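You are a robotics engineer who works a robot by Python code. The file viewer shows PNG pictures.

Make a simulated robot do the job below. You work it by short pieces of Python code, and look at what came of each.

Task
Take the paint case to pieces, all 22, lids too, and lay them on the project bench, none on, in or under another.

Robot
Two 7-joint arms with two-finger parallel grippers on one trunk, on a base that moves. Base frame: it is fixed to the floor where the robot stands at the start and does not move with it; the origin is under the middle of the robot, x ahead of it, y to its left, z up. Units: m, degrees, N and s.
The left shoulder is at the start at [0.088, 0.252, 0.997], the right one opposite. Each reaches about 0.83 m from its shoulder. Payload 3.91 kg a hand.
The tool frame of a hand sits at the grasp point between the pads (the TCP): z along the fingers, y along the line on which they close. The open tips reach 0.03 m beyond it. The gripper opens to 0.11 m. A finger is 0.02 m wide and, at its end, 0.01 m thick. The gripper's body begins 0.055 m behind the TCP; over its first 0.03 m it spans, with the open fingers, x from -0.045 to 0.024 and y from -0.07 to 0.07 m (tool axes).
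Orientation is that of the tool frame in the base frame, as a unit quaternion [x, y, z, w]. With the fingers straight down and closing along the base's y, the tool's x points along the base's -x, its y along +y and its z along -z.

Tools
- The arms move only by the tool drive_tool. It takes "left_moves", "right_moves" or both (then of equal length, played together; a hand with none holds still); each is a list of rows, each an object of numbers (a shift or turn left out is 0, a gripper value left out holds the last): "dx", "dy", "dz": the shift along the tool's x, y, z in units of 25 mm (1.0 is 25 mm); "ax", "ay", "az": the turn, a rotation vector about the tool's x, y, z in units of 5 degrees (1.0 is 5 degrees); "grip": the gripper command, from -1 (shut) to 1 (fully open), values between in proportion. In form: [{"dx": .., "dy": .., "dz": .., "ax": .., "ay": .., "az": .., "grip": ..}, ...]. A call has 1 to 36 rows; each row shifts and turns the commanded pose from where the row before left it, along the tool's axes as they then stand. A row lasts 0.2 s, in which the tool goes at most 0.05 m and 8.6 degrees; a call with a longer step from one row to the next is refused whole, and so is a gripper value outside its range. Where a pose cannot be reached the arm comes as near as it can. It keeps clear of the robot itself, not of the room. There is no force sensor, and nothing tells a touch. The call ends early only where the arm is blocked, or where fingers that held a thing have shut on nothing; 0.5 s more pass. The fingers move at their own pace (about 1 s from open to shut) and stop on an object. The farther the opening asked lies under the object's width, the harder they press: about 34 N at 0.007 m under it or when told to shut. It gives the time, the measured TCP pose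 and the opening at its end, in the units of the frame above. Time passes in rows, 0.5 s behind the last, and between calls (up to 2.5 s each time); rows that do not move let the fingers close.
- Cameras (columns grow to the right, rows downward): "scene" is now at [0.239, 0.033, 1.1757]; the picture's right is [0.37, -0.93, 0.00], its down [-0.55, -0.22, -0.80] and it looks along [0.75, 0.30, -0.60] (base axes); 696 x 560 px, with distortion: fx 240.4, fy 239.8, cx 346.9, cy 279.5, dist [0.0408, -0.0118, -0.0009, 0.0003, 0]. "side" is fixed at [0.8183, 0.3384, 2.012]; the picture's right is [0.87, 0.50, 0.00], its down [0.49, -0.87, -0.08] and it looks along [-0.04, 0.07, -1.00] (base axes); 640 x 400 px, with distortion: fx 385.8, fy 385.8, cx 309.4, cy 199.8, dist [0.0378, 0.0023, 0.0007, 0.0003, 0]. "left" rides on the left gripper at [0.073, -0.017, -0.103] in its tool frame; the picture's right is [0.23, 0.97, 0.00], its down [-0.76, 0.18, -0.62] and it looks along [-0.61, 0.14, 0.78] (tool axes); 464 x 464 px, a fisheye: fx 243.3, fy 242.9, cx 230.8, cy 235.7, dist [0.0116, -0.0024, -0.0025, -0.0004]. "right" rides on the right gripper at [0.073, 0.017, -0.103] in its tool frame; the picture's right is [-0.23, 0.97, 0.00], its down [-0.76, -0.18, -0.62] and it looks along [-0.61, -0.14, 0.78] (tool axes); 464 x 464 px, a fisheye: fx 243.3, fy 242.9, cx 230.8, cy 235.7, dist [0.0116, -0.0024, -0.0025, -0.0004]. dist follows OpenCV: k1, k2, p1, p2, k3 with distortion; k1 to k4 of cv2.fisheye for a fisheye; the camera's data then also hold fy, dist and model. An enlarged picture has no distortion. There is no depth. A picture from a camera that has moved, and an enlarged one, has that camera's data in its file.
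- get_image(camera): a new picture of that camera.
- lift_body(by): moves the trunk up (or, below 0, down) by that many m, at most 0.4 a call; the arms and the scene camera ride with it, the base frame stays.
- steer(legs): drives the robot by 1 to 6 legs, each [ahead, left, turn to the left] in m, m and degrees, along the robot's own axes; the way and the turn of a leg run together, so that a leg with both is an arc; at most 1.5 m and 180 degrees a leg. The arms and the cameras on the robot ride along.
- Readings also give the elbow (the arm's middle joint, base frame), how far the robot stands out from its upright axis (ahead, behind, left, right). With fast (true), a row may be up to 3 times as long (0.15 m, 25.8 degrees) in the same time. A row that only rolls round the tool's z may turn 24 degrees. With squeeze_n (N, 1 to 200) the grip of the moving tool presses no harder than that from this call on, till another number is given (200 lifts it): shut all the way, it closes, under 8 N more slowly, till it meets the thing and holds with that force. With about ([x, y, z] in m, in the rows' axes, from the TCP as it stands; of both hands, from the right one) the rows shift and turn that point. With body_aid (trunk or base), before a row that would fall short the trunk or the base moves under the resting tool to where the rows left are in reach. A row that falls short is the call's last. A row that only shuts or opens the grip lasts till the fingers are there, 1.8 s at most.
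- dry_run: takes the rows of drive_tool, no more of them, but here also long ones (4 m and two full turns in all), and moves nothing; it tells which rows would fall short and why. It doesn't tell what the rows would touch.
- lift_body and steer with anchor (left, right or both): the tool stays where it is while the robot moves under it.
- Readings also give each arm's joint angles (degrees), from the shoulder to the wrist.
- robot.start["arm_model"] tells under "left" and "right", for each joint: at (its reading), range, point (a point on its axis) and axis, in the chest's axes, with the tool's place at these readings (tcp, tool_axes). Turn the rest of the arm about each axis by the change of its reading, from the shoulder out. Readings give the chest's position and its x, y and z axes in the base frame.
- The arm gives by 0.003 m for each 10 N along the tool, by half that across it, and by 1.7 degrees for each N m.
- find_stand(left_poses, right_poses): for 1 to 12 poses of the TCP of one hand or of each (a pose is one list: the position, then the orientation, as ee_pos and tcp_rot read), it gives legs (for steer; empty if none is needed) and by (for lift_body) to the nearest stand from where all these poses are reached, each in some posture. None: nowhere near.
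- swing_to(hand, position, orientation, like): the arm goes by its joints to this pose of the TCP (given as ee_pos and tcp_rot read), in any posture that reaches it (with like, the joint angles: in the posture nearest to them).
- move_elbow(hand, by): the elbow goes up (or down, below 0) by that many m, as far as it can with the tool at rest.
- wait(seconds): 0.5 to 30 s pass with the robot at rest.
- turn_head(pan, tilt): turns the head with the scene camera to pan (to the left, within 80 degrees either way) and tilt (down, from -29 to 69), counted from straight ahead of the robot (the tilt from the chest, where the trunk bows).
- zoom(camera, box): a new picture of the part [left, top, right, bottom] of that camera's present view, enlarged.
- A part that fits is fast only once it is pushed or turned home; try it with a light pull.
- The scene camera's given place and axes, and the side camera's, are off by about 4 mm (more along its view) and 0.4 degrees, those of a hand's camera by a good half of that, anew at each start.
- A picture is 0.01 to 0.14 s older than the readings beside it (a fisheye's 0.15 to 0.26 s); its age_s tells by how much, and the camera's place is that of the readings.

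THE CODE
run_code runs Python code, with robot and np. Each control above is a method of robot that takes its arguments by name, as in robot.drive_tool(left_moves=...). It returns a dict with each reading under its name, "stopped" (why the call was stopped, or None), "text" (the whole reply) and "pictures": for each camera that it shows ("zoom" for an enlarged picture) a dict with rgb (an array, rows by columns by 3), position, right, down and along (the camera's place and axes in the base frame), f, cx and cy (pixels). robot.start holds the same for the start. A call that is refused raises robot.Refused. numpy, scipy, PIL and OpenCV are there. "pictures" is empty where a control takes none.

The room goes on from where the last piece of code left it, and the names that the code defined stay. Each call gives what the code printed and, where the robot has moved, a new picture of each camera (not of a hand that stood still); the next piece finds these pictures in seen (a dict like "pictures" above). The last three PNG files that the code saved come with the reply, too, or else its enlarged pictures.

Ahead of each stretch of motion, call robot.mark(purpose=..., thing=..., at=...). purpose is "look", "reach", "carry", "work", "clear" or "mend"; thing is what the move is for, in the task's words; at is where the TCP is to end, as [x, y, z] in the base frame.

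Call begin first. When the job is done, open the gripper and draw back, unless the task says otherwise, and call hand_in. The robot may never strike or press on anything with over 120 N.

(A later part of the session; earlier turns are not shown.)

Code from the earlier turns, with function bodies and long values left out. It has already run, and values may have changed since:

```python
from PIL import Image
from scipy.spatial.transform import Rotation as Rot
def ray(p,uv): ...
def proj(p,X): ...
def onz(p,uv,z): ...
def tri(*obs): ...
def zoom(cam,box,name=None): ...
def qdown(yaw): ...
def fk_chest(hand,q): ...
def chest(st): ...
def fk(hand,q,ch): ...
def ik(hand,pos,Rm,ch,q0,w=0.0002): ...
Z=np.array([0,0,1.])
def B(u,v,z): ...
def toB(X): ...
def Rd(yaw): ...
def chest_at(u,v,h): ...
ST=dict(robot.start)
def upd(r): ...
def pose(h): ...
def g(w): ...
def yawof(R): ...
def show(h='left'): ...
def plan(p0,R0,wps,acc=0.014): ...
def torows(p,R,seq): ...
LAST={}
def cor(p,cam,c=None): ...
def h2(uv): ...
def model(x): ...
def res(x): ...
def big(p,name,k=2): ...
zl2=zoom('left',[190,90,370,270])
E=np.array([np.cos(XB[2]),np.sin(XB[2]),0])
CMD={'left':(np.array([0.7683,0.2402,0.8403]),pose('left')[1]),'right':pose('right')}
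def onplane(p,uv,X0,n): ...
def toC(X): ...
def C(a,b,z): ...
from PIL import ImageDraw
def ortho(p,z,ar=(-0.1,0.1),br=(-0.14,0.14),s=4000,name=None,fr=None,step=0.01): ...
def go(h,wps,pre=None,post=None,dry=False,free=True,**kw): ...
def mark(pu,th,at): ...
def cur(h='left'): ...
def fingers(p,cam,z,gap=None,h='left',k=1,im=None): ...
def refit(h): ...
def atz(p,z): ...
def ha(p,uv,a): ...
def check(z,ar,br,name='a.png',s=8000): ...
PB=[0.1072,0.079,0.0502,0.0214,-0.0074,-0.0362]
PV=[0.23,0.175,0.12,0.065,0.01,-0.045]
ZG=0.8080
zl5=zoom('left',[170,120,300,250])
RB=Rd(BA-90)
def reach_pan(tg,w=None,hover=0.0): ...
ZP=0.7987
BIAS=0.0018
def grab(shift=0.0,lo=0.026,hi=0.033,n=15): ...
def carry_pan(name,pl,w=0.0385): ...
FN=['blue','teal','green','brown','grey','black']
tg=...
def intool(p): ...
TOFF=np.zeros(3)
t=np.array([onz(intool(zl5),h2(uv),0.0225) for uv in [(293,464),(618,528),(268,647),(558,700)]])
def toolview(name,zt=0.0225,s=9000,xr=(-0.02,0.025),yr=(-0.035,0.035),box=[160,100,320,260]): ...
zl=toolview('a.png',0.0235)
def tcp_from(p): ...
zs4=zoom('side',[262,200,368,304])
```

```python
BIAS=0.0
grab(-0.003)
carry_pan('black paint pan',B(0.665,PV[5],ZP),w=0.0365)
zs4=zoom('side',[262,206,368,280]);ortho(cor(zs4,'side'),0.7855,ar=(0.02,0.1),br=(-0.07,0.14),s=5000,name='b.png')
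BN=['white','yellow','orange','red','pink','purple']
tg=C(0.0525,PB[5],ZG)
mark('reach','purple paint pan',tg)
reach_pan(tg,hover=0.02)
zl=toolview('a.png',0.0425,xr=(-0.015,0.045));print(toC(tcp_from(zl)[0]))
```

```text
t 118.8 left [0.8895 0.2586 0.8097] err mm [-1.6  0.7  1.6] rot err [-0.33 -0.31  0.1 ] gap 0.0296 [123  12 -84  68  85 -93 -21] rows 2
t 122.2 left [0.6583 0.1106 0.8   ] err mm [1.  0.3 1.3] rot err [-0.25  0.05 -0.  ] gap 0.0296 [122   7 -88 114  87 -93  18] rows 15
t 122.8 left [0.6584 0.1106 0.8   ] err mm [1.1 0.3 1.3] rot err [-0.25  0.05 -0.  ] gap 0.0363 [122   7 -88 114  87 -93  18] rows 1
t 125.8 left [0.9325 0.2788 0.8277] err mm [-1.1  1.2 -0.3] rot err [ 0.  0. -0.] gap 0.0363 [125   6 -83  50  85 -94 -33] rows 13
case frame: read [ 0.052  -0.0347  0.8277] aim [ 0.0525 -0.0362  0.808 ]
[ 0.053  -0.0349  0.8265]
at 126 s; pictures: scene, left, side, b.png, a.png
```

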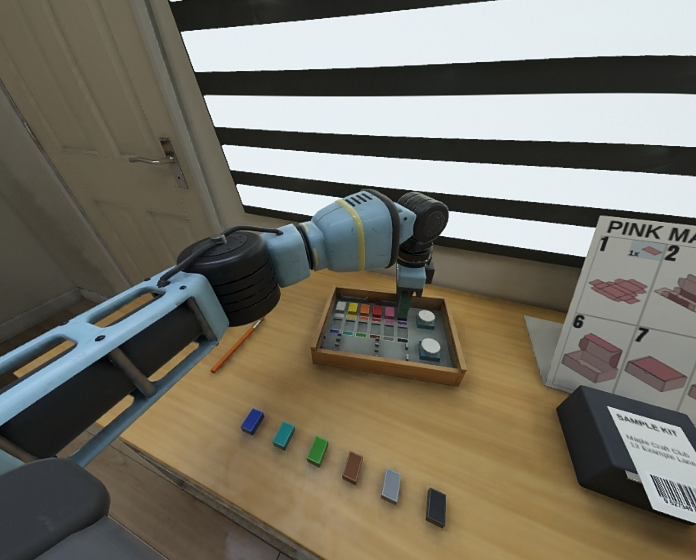

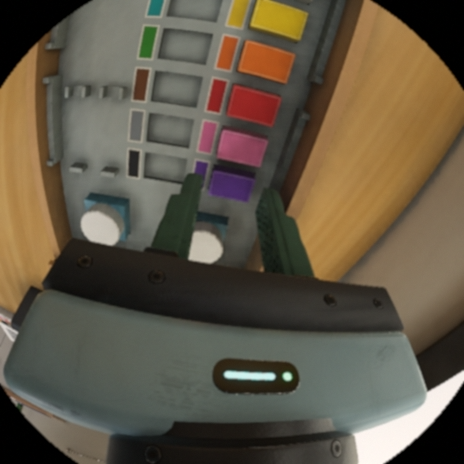

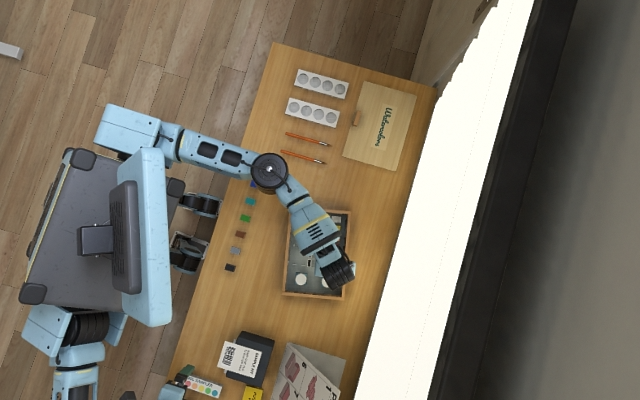

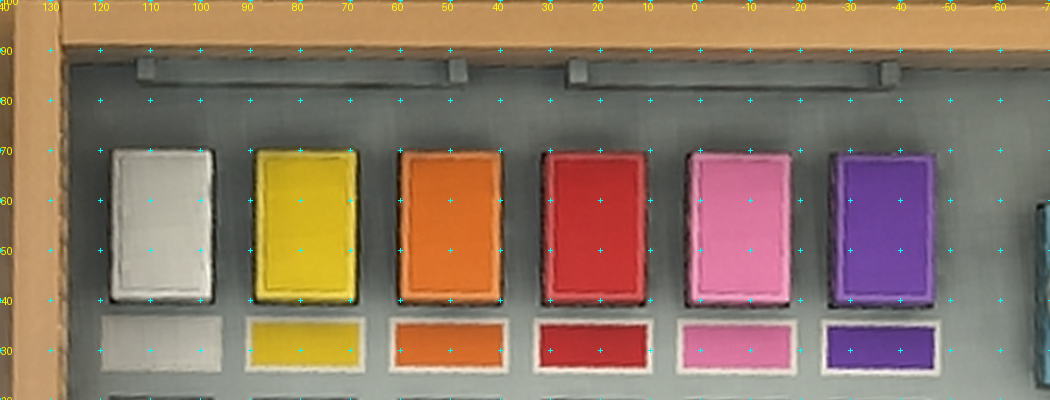

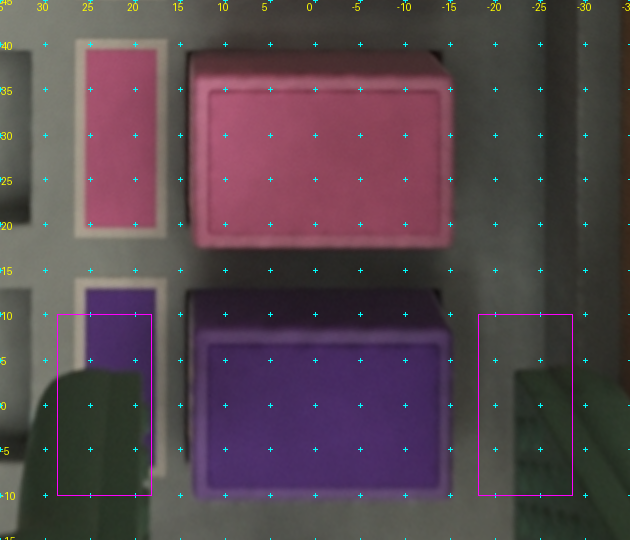

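```python
def back_pan(i,yc):
    """yc: pan centre along tool y as seen at the hover"""
    tg=atz(cur(),ZG)+E*(yc-0.0015)
    go('left',[dict(p=tg+0.014*Z,v=0.008),dict(p=tg,v=0.008)])
    toolview('c.png')
    assert abs(pose('left')[0][2]-tg[2])<0.0035
    grab(0.0012)
    carry_pan(BN[i]+' paint pan',B(0.732,PV[i],ZP),w=0.0365)
def next_back(i,a):
    tg=C(a,PB[i]-0.0003,ZG)
    mark('reach',BN[i]+' paint pan',tg)
    reach_pan(tg,hover=0.02)
    zl=toolview('a.png',0.0425,xr=(-0.015,0.045));print(toC(tcp_from(zl)[0]))
back_pan(5,0.0009)
next_back(4,0.0525)
```

```text
t 126.7 left [0.9342 0.2795 0.8077] err mm [ 1.2  2.  -0.3] rot err [-0. -0. -0.] gap 0.0363 [123   6 -84  50  84 -93 -33] rows 3
t 127.5 left [0.9346 0.2799 0.8077] err mm [ 1.5  2.3 -0.3] rot err [ 0.03 -0.16 -0.01] gap 0.0295 [123   6 -84  50  84 -93 -33] rows 2
t 130.8 left [0.7253 0.125  0.8006] err mm [ 2.8 -0.9  1.9] rot err [ 0.09 -0.07  0.09] gap 0.0289 [122   8 -87 103  86 -94   6] rows 15
t 131.4 left [0.7252 0.1249 0.8007] err mm [ 2.7 -1.   2. ] rot err [ 0.09 -0.07  0.09] gap 0.0363 [122   8 -87 103  86 -94   6] rows 1
t 134.2 left [0.9232 0.3032 0.828 ] err mm [ 1.6 -0.3 -0. ] rot err [-0.07  0.32 -0.16] gap 0.0363 [124  11 -83  56  85 -95 -33] rows 12
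case frame: read [ 0.0538 -0.0086  0.828 ] aim [ 0.0525 -0.0077  0.808 ]
[ 0.0527 -0.0079  0.8303]
at 134 s; pictures: scene, left, side, c.png, a.png
```

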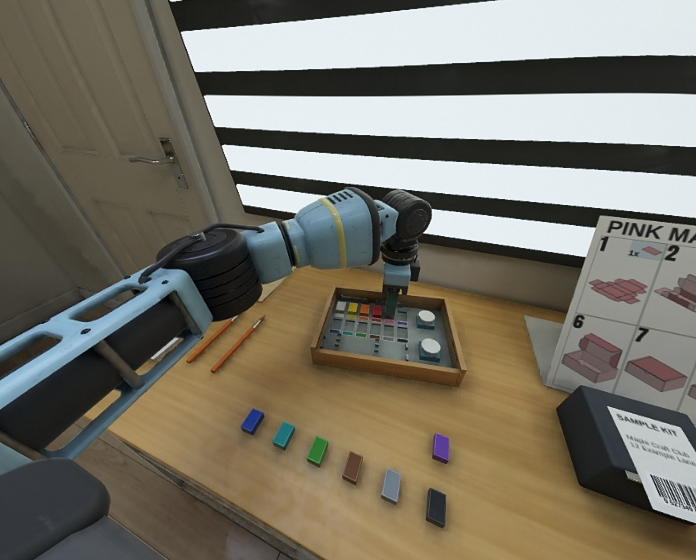

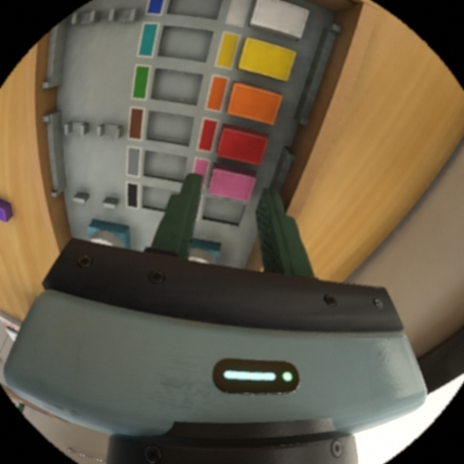

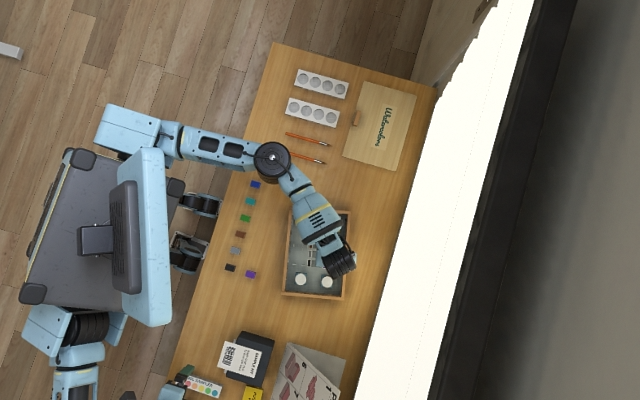

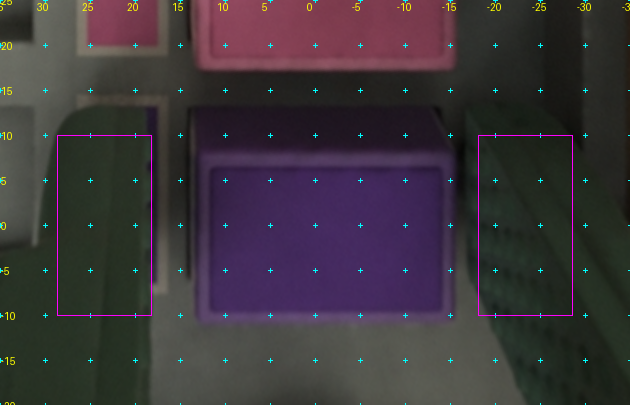

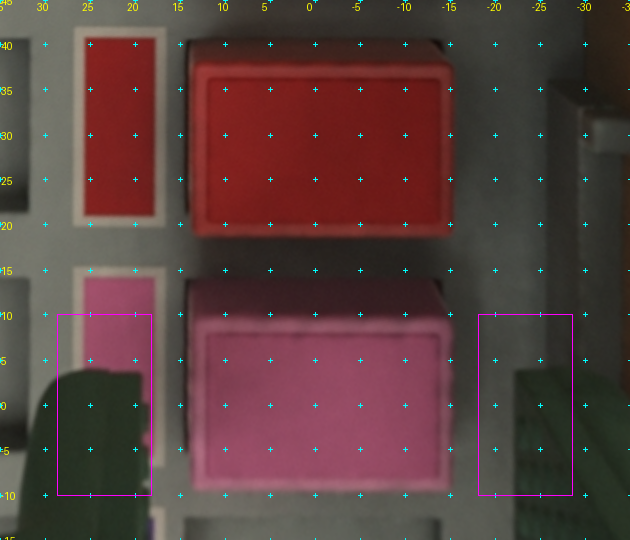

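```python
back_pan(4,0.0008)
next_back(3,0.0521)
```

```text
t 135.3 left [0.9217 0.3038 0.808 ] err mm [0.6 0.7 0. ] rot err [-0.06  0.31 -0.15] gap 0.0363 [124  12 -85  57  86 -92 -32] rows 3
t 136.1 left [0.9214 0.3047 0.8076] err mm [ 0.3  1.5 -0.4] rot err [-0.06  0.3  -0.14] gap 0.0293 [124  12 -85  56  86 -92 -32] rows 2
t 139.3 left [0.7114 0.1793 0.7992] err mm [ 1.6 -0.1  0.5] rot err [ 0.02 -0.16  0.25] gap 0.0293 [121  18 -86 112  86 -94   5] rows 14
t 140.1 left [0.7113 0.1792 0.7992] err mm [ 1.5 -0.2  0.5] rot err [ 0.11 -0.23  0.16] gap 0.0382 [121  18 -86 112  86 -94   5] rows 1
t 143.0 left [0.9102 0.3315 0.8281] err mm [1.1 2.1 0.1] rot err [ 0.25 -0.03 -0.32] gap 0.0351 [125  17 -84  63  87 -95 -32] rows 12
case frame: read [0.0539 0.0225 0.8281] aim [0.0521 0.0211 0.808 ]
[0.0525 0.0221 0.827 ]
at 143 s; pictures: scene, left, side, c.png, a.png
```

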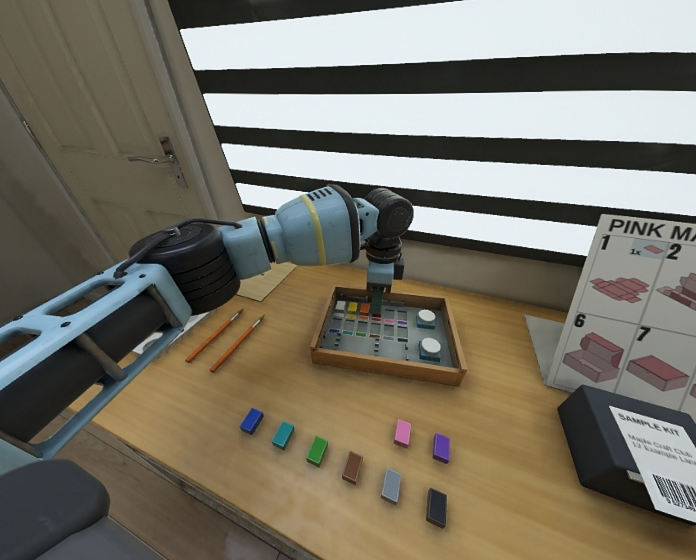

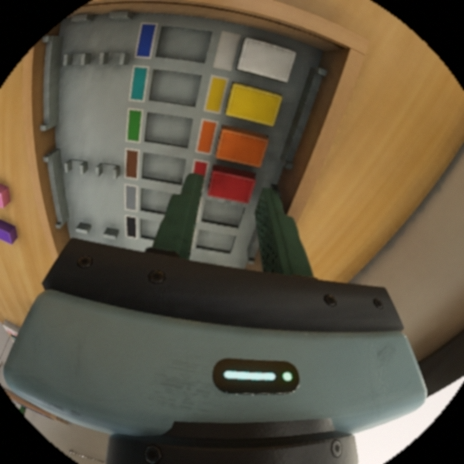

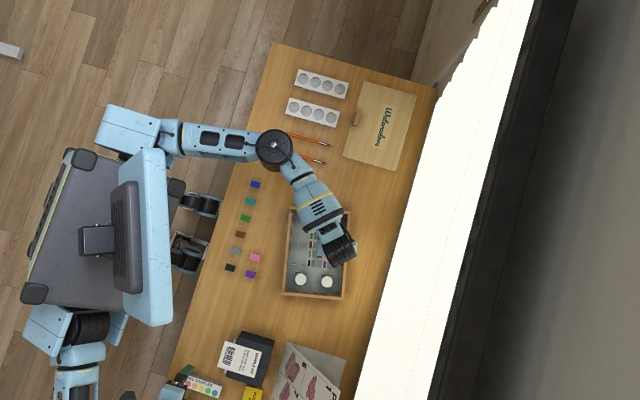

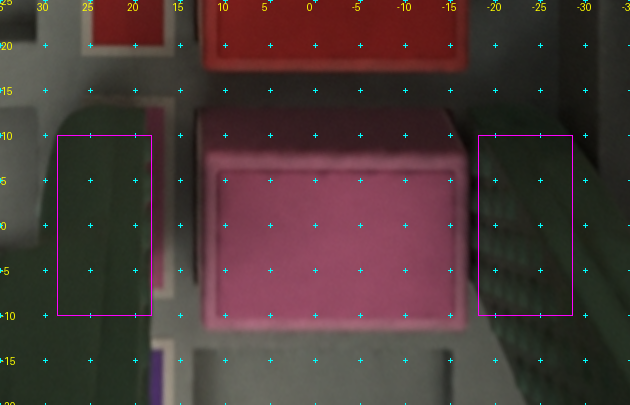

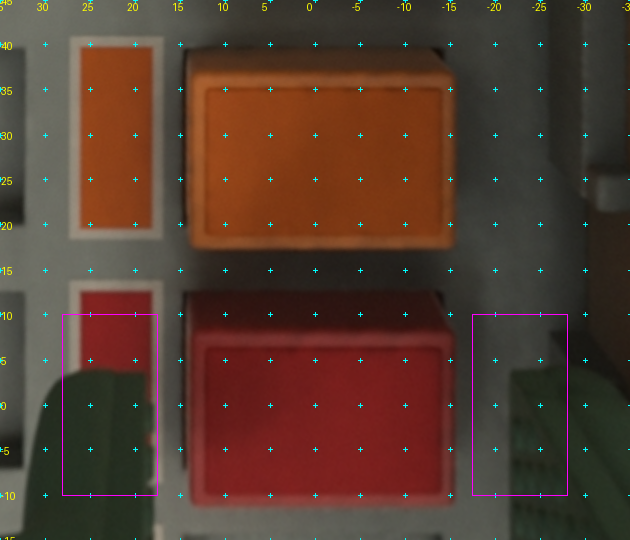

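```python
def back_pan(i,yc,w=0.0365):
    off=ST['left_finger_gap']/2-0.0170
    tg=atz(cur(),ZG)+E*(yc-off)
    go('left',[dict(p=tg+0.014*Z,v=0.008),dict(p=tg,v=0.008)])
    toolview('c.png')
    assert abs(pose('left')[0][2]-tg[2])<0.0035
    grab(off)
    carry_pan(BN[i]+' paint pan',B(0.732,PV[i],ZP),w=w)
back_pan(3,0.0009)
next_back(2,0.0525)
```

```text
t 144.0 left [0.9091 0.3302 0.8067] err mm [-0.4  0.6 -1.3] rot err [ 0.18 -0.12 -0.31] gap 0.0351 [123  17 -85  63  86 -93 -32] rows 3
t 144.8 left [0.9093 0.3299 0.8064] err mm [-0.2  0.2 -1.6] rot err [ 0.27 -0.18 -0.24] gap 0.0292 [123  17 -85  63  85 -93 -32] rows 1
t 148.1 left [0.6969 0.2335 0.7988] err mm [-0.1  0.6  0.1] rot err [-0.16 -0.02  0.16] gap 0.0292 [120  28 -86 118  87 -94   2] rows 14
t 148.6 left [0.6974 0.2339 0.7989] err mm [0.4 1.  0.2] rot err [-0.16 -0.02  0.16] gap 0.0364 [120  28 -86 118  87 -94   2] rows 1
t 151.2 left [0.8991 0.3576 0.8299] err mm [1.7 1.9 1.9] rot err [ 0.25 -0.03 -0.1 ] gap 0.0364 [125  22 -84  67  87 -95 -32] rows 11
case frame: read [0.0549 0.0509 0.8299] aim [0.0525 0.0499 0.808 ]
[0.0545 0.0504 0.8284]
at 151 s; pictures: scene, left, side, c.png, a.png
```

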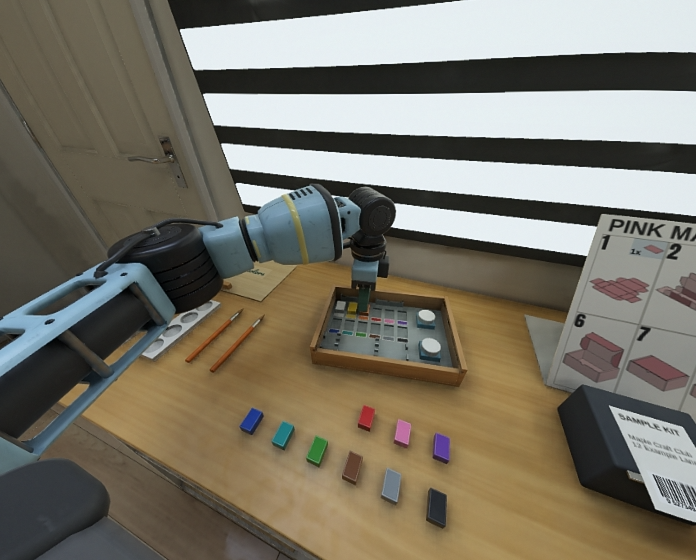

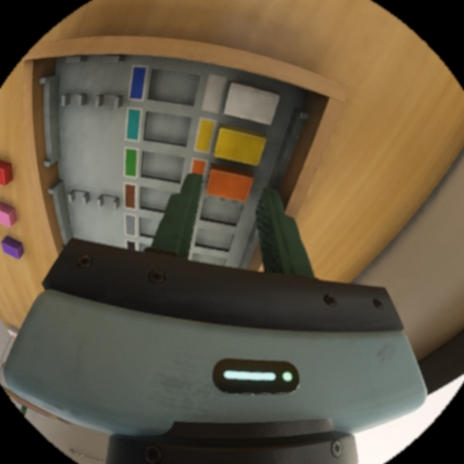

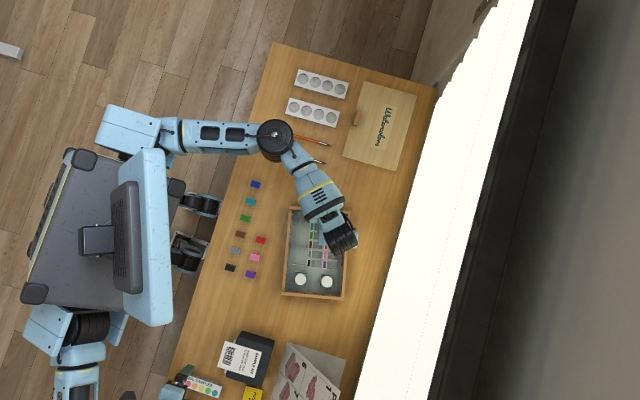

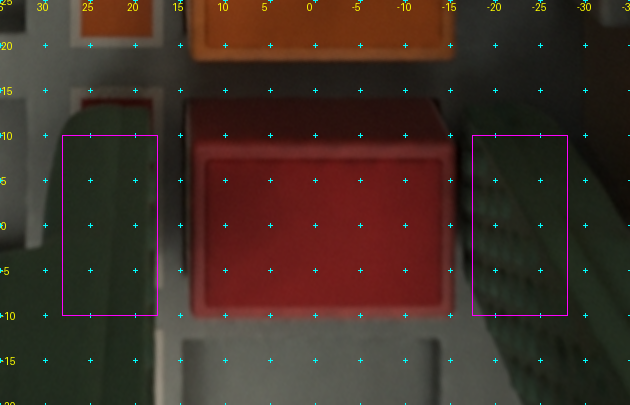

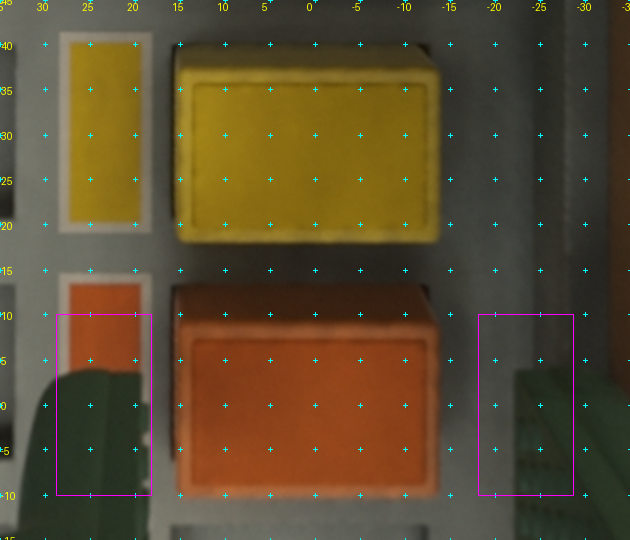

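```python
back_pan(2,-0.0007)
next_back(1,0.052)
```

```text
t 152.2 left [0.8957 0.3566 0.8093] err mm [-0.   1.6  1.3] rot err [ 0.24 -0.02 -0.09] gap 0.0364 [123  22 -84  68  85 -94 -32] rows 3
t 153.1 left [0.8966 0.3572 0.8085] err mm [0.9 2.1 0.4] rot err [ 0.11 -0.22  0.01] gap 0.0293 [123  22 -84  68  85 -93 -32] rows 2
t 156.3 left [0.6839 0.2877 0.8004] err mm [-0.4  1.3  1.7] rot err [ 0.14  0.18 -0.08] gap 0.0295 [120  37 -85 123  87 -94  -3] rows 14
t 156.8 left [0.6838 0.2876 0.8003] err mm [-0.5  1.2  1.6] rot err [ 0.14  0.18 -0.08] gap 0.0362 [120  37 -85 123  87 -94  -3] rows 1
t 159.4 left [0.8857 0.3807 0.8286] err mm [ 0.9 -0.9  0.6] rot err [0.22 0.13 0.41] gap 0.0362 [124  26 -83  71  86 -95 -32] rows 11
case frame: read [0.0524 0.0775 0.8286] aim [0.052  0.0787 0.808 ]
[0.0539 0.0765 0.8273]
at 159 s; pictures: scene, left, side, c.png, a.png
```

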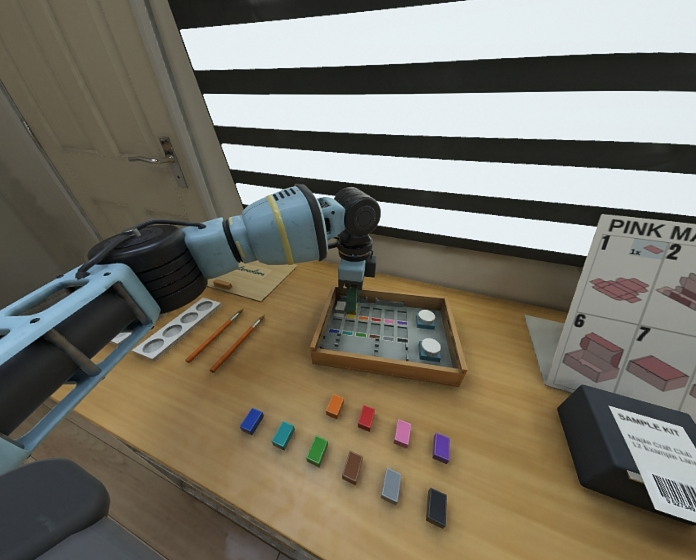

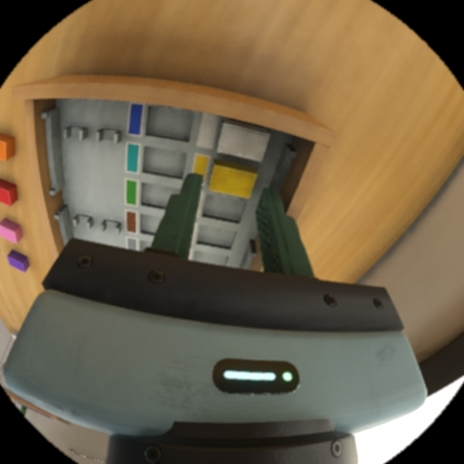

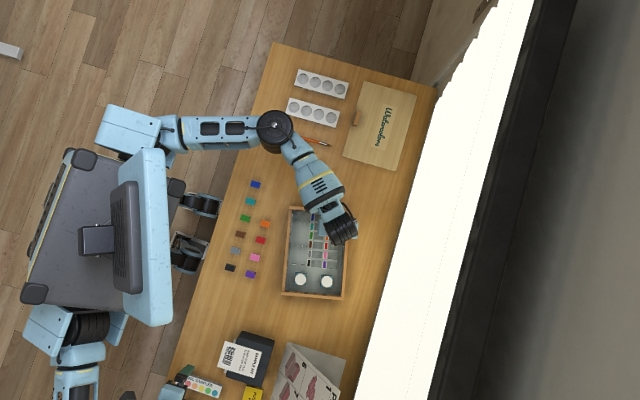

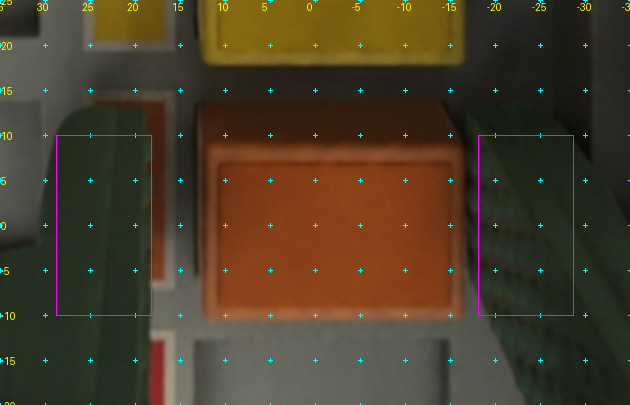

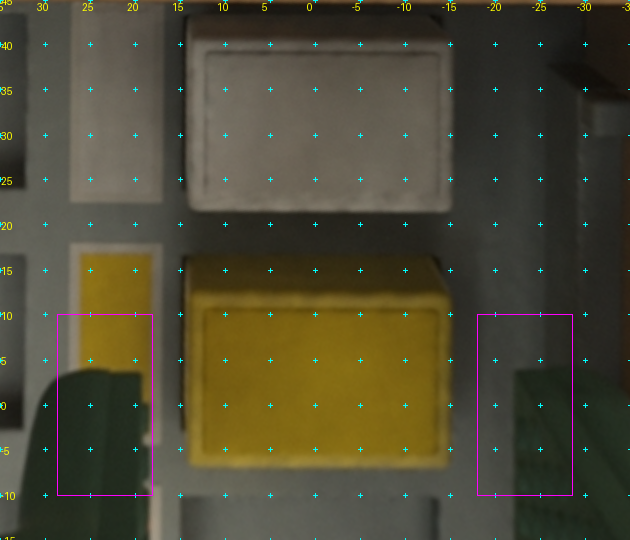

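```python
back_pan(1,0.0007)
next_back(0,0.052)
```

```text
t 160.5 left [0.8843 0.3815 0.8084] err mm [-0.2  0.1  0.4] rot err [ 0.21  0.13 -0.01] gap 0.0362 [122  26 -84  71  85 -94 -32] rows 3
t 161.4 left [0.8852 0.381  0.8092] err mm [ 0.7 -0.4  1.2] rot err [0.2  0.12 0.24] gap 0.0292 [122  26 -84  71  85 -94 -32] rows 2
t 164.8 left [0.6717 0.341  0.8003] err mm [0.2 1.1 1.6] rot err [-0.09  0.07  0.09] gap 0.0291 [118  48 -83 127  87 -94 -10] rows 14
t 165.5 left [0.6715 0.3409 0.8003] err mm [-0.   1.   1.6] rot err [-0.11  0.23  0.09] gap 0.0364 [118  48 -83 127  87 -94 -10] rows 1
t 168.2 left [0.8718 0.4082 0.8287] err mm [-1.1  1.   0.7] rot err [-0.03  0.16 -0.16] gap 0.0364 [124  31 -83  74  87 -95 -34] rows 11
case frame: read [0.0514 0.1083 0.8287] aim [0.052  0.1069 0.808 ]
[0.0521 0.1076 0.8288]
at 168 s; pictures: scene, left, side, c.png, a.png
```

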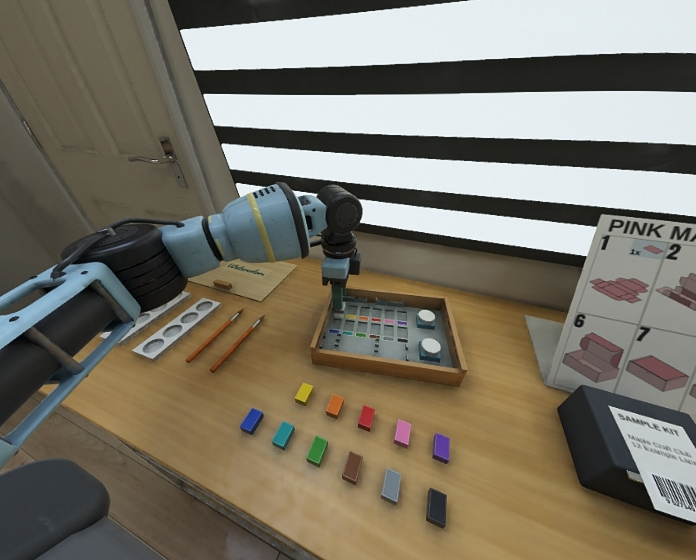

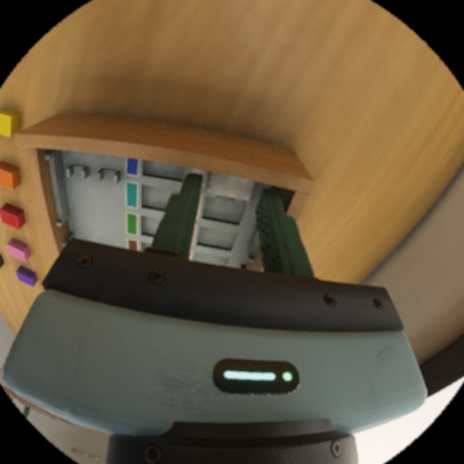

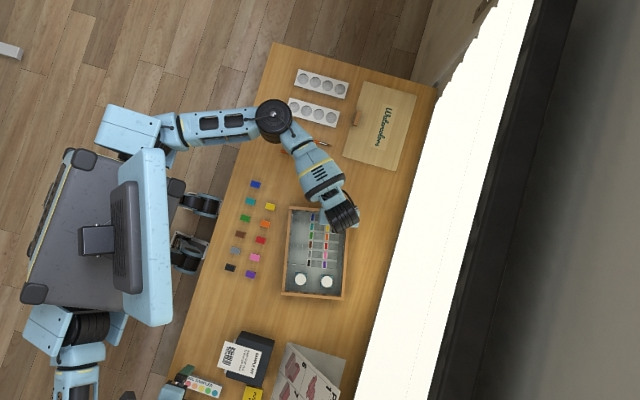

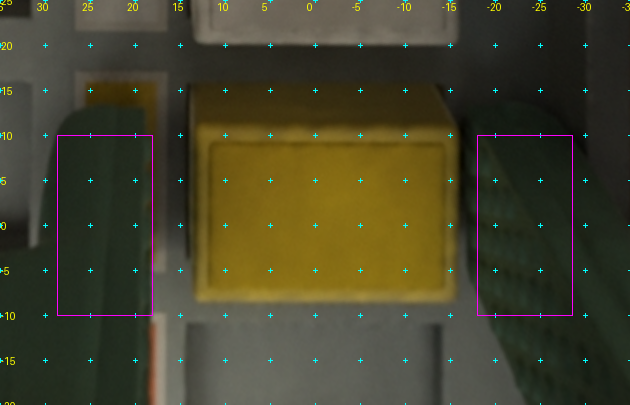

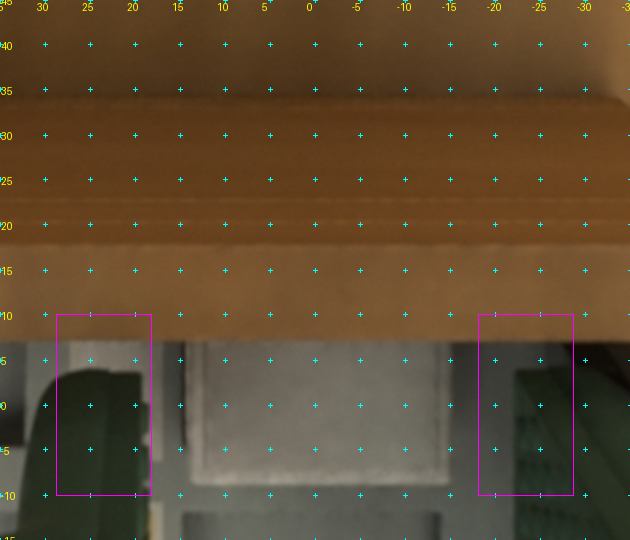

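```python
back_pan(0,0.0007,w=0.044)
zs5=zoom('side',[262,240,368,306]);ortho(cor(zs5,'side'),0.797,br=(-0.145,-0.02),s=5000,name='a.png')
zc7=zoom('scene',[385,285,501,379],'b.png');ortho(cor(zc7,'scene'),0.797,br=(-0.145,-0.02),s=5000,name='c.png');print(LAST['r']['text'])
```

```text
t 169.1 left [0.8722 0.4074 0.8075] err mm [-0.2  0.4 -0.5] rot err [-0.03  0.15 -0.15] gap 0.0364 [122  31 -84  75  86 -94 -34] rows 3
t 170.4 left [0.8736 0.4094 0.8089] err mm [1.2 2.3 0.9] rot err [-0.03  0.15 -0.15] gap 0.0292 [122  30 -84  74  86 -94 -34] rows 2
t 173.5 left [0.6597 0.3936 0.7979] err mm [ 0.9  0.2 -0.8] rot err [0.   0.   0.41] gap 0.0292 [117  57 -81 128  87 -94 -18] rows 14
t 174.0 left [0.6598 0.3936 0.7978] err mm [ 1.   0.2 -0.9] rot err [-0.07 -0.09 -0.08] gap 0.0439 [117  57 -81 128  87 -94 -18] rows 1
time: 174.0
left_ee_pos: [0.6598, 0.3936, 0.7978]
left_tcp_rot: [0.62, 0.784, 0.0, 0.001]
left_finger_gap: 0.0439
left_joint angles: [116.7, 57.3, -81.4, 128.5, 86.7, -93.7, -17.9]
left_elbow: [0.4747, 0.6405, 0.9703]
right_ee_pos: [0.7404, -0.1705, 1.0194]
right_tcp_rot: [-0.107, 0.994, -0.001, 0.0]
right_finger_gap: 0.11
right_joint angles: [151.1, 68.8, -77.3, 120.6, -61.6, 115.2, -120.7]
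right_elbow: [0.6284, -0.4177, 1.0658]
left joints allow a turn about the tool's z of: [150.0, -190.0]
trunk travel left (down, up): [-0.256, 0.258]
robot x, y, heading: [0.2979, 0.0692, 12.2]
stands out: [0.477, 0.321, 0.583, 0.623]
chest position: [0.369, 0.0898, 1.0092]
chest axes: [[0.7923, 0.1707, -0.5858], [-0.2106, 0.9776, 0.0], [0.5726, 0.1234, 0.8105]]
head pan, tilt: [22.0, 36.5]
at 174 s; pictures: scene, left, side, a.png, b.png, c.png
```

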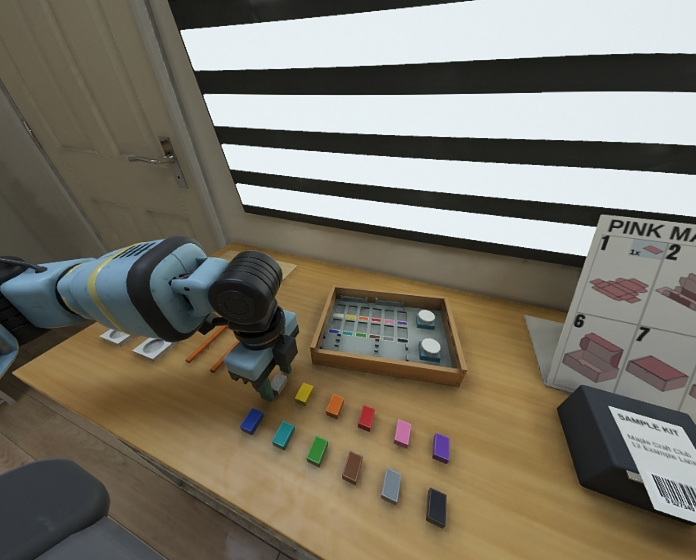

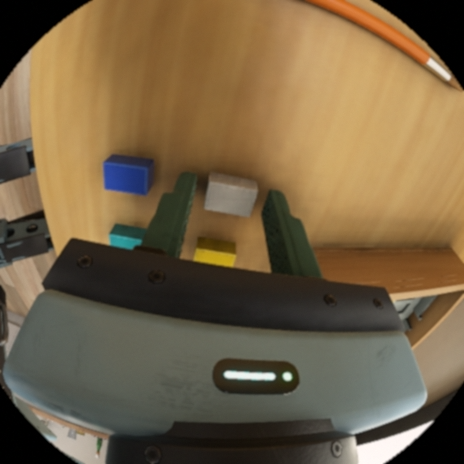

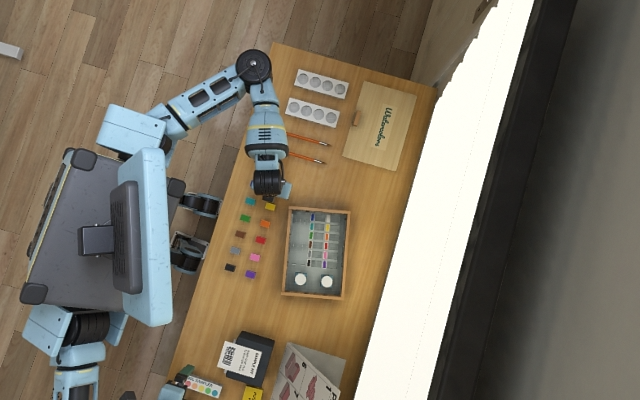

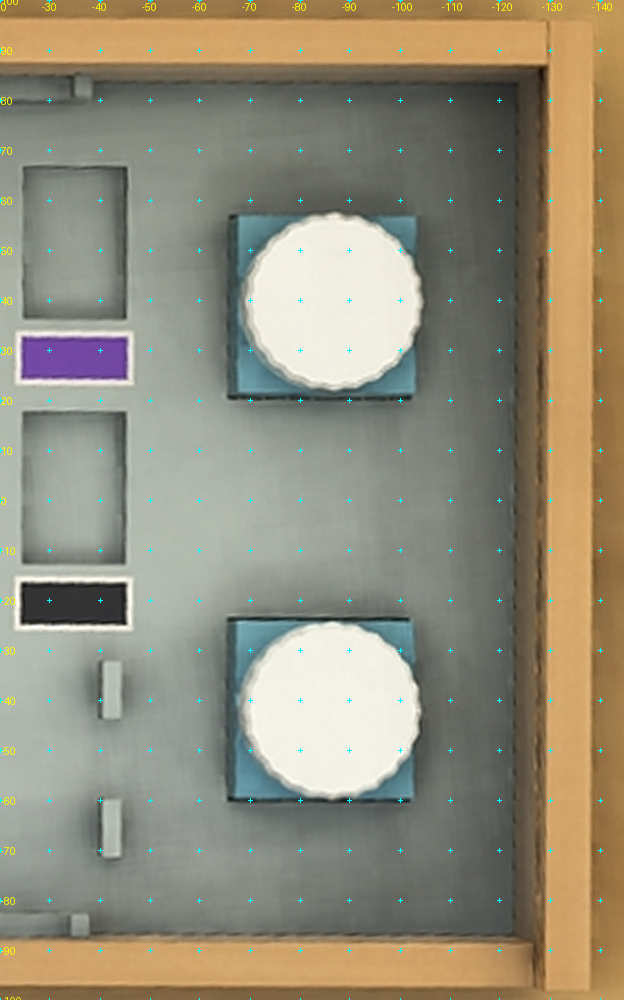

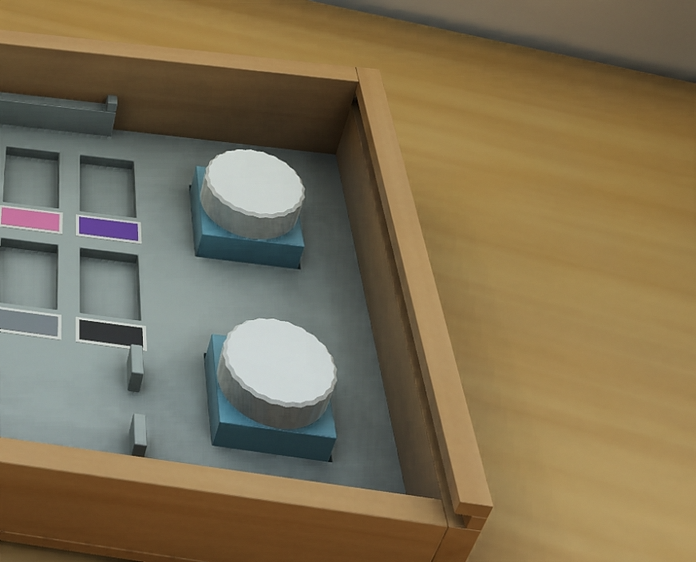

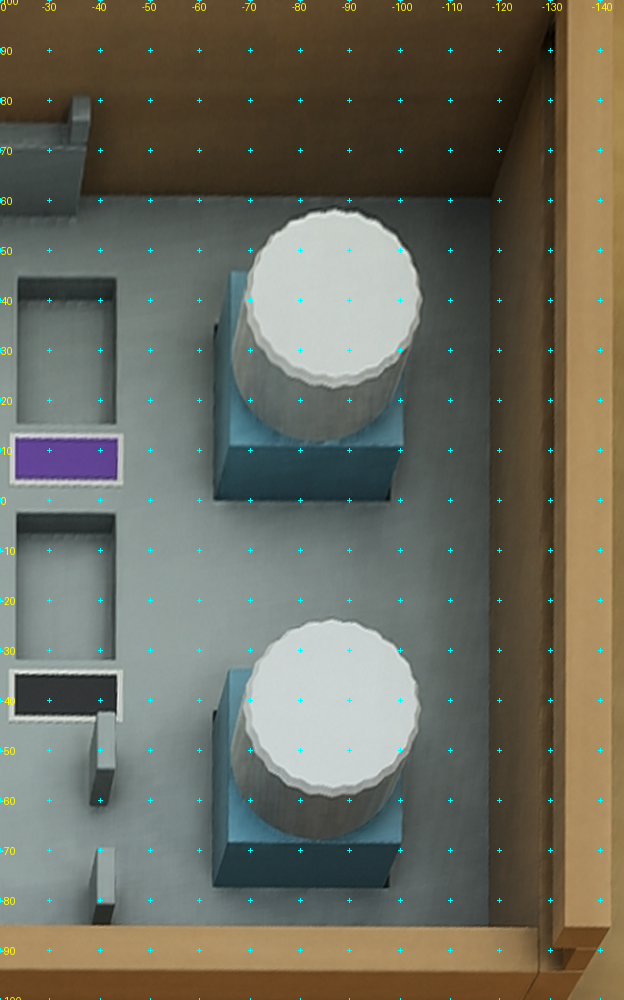

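```python
ZC=0.818;Y0=-205
tg=C(-0.0418,-0.0865,ZC)
wps=[dict(p=cur()+0.012*Z,v=0.015),dict(p=atz(cur(),0.872),r=0.035),dict(p=atz(tg,0.872),R=Rd(Y0),r=0.02,w=0.047),dict(p=tg+0.018*Z,v=0.02)]
go('left',wps,dry=True)
ch=chest(ST);q=np.array([123,10,-84,70,86,-93,-150.])
for p_ in (tg,C(0.04,-0.0868,ZC),C(0.04,-0.0868,0.875)):
    print(ik('left',p_,Rd(Y0).as_matrix(),ch,q))
```

```text
23 every row is in reach
(array([ 123.6693,    6.0959,  -84.5547,   70.5288,   86.208 ,  -94.188 ,
       -152.9694]), np.float64(4.15246417549623e-07), np.float64(0.00017584321113457287))
(array([ 126.7857,   -1.8961,  -89.6803,   43.5368,   89.9281,  -90.2246,
       -171.    ]), np.float64(0.003042802708265134), np.float64(1.1003657353111533))
(array([ 131.0226,   -2.2164,  -85.8133,   42.7619,   89.9699,  -95.547 ,
       -171.    ]), np.float64(0.004401604720367846), np.float64(1.5302867696169087))
at 174 s; pictures: scene, side
```

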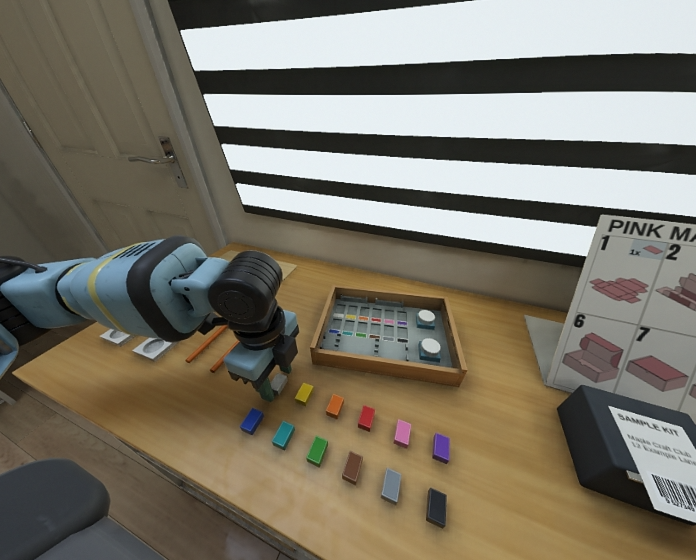

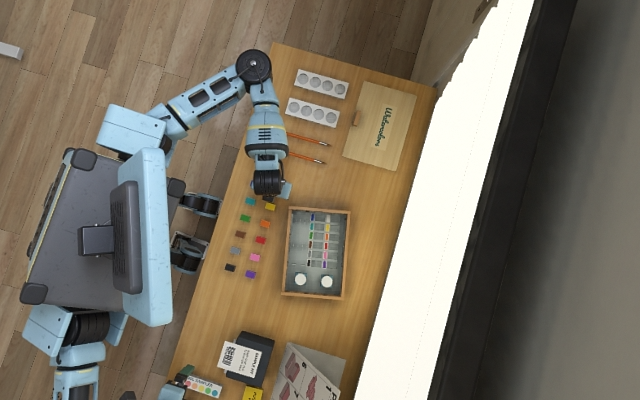

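```python
Y0=-215;wps[2]['R']=Rd(Y0)
mark('reach','lid of the front pot',tg)
go('left',wps)
zl=toolview('a.png',0.039,xr=(-0.03,0.03),yr=(-0.04,0.04));print(toC(tcp_from(zl)[0]),toC(pose('left')[0]))
zoom('scene',[385,285,501,379],'b.png');
```

```text
t 179.3 left [0.8698 0.1939 0.8374] err mm [0.5 1.6 1.4] rot err [-0.11  0.03 -0.17] gap 0.0471 [ 124    6  -82   70   86  -97 -164] rows 24
[-0.0399 -0.0857  0.8365] [-0.0407 -0.0853  0.8374]
at 179 s; pictures: scene, left, side, a.png, b.png
```

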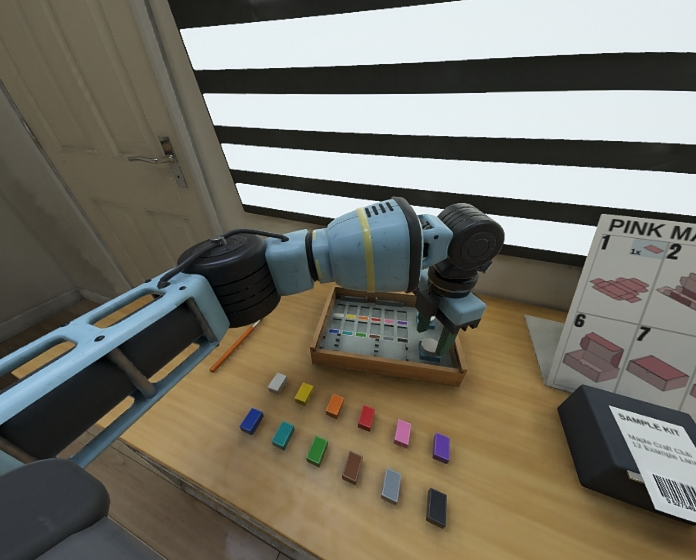

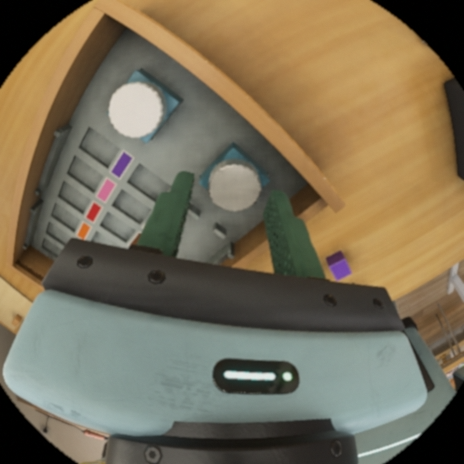

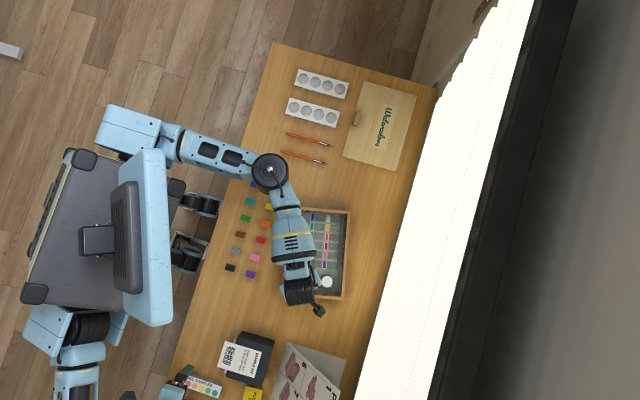

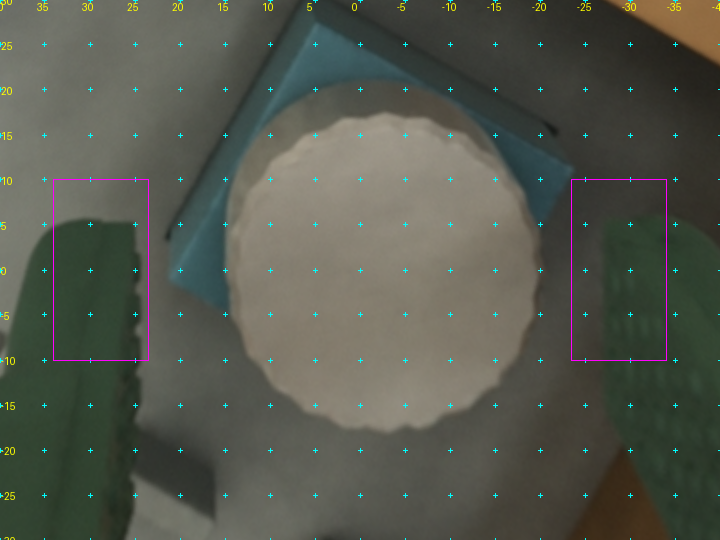

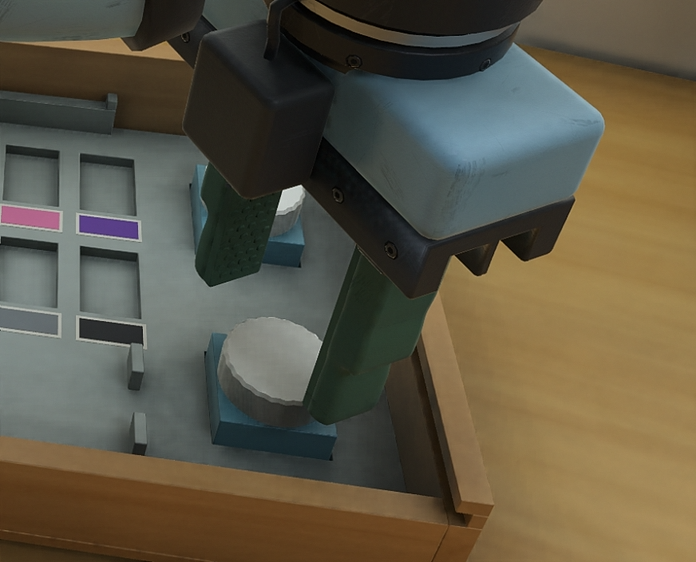

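```python
tg=atz(cur()+CMD['left'][1].apply([-0.0002,0.0025,0]),0.8176)
go('left',[dict(p=tg,R=Rd(Y0),v=0.008)])
toolview('c.png',0.021,xr=(-0.03,0.03),yr=(-0.04,0.04))
grab(0,0.031,0.039,n=30)
mark('work','lid of the front pot',tg)
def roll(steps,rise=0.0):
    p,R=CMD['left'];tot=sum(steps)
    rows=[dict(az=-s/5,**({'dz':-rise*s/tot/0.025} if rise else {})) for s in steps]
    CMD['left']=(p+R.apply([0,0,-rise]),R*Rot.from_euler('z',-tot,degrees=True))
    try: return go('left',None,pre=rows)
    except robot.Refused:
        CMD['left']=(p,R);raise
roll([4,8,10,8])
zoom('scene',[300,270,490,420],'b.png');toolview('a.png',0.021,xr=(-0.03,0.04),yr=(-0.04,0.04));
```

```text
t 180.4 left [0.8684 0.1903 0.8187] err mm [ 0.6 -0.1  1.1] rot err [-0.11  0.03 -0.17] gap 0.0471 [ 123    6  -84   71   86  -94 -163] rows 3
t 181.1 left [0.8685 0.1904 0.8187] err mm [ 0.6 -0.   1. ] rot err [-0.1   0.03 -0.16] gap 0.033 [ 123    6  -84   71   86  -94 -163] rows 1
t 182.3 left [0.8687 0.191  0.8178] err mm [0.8 0.6 0.1] rot err [-0.23 -0.11  0.3 ] gap 0.033 [ 122    6  -82   71   84  -96 -133] rows 4
at 182 s; pictures: scene, left, side, c.png, b.png, a.png
```

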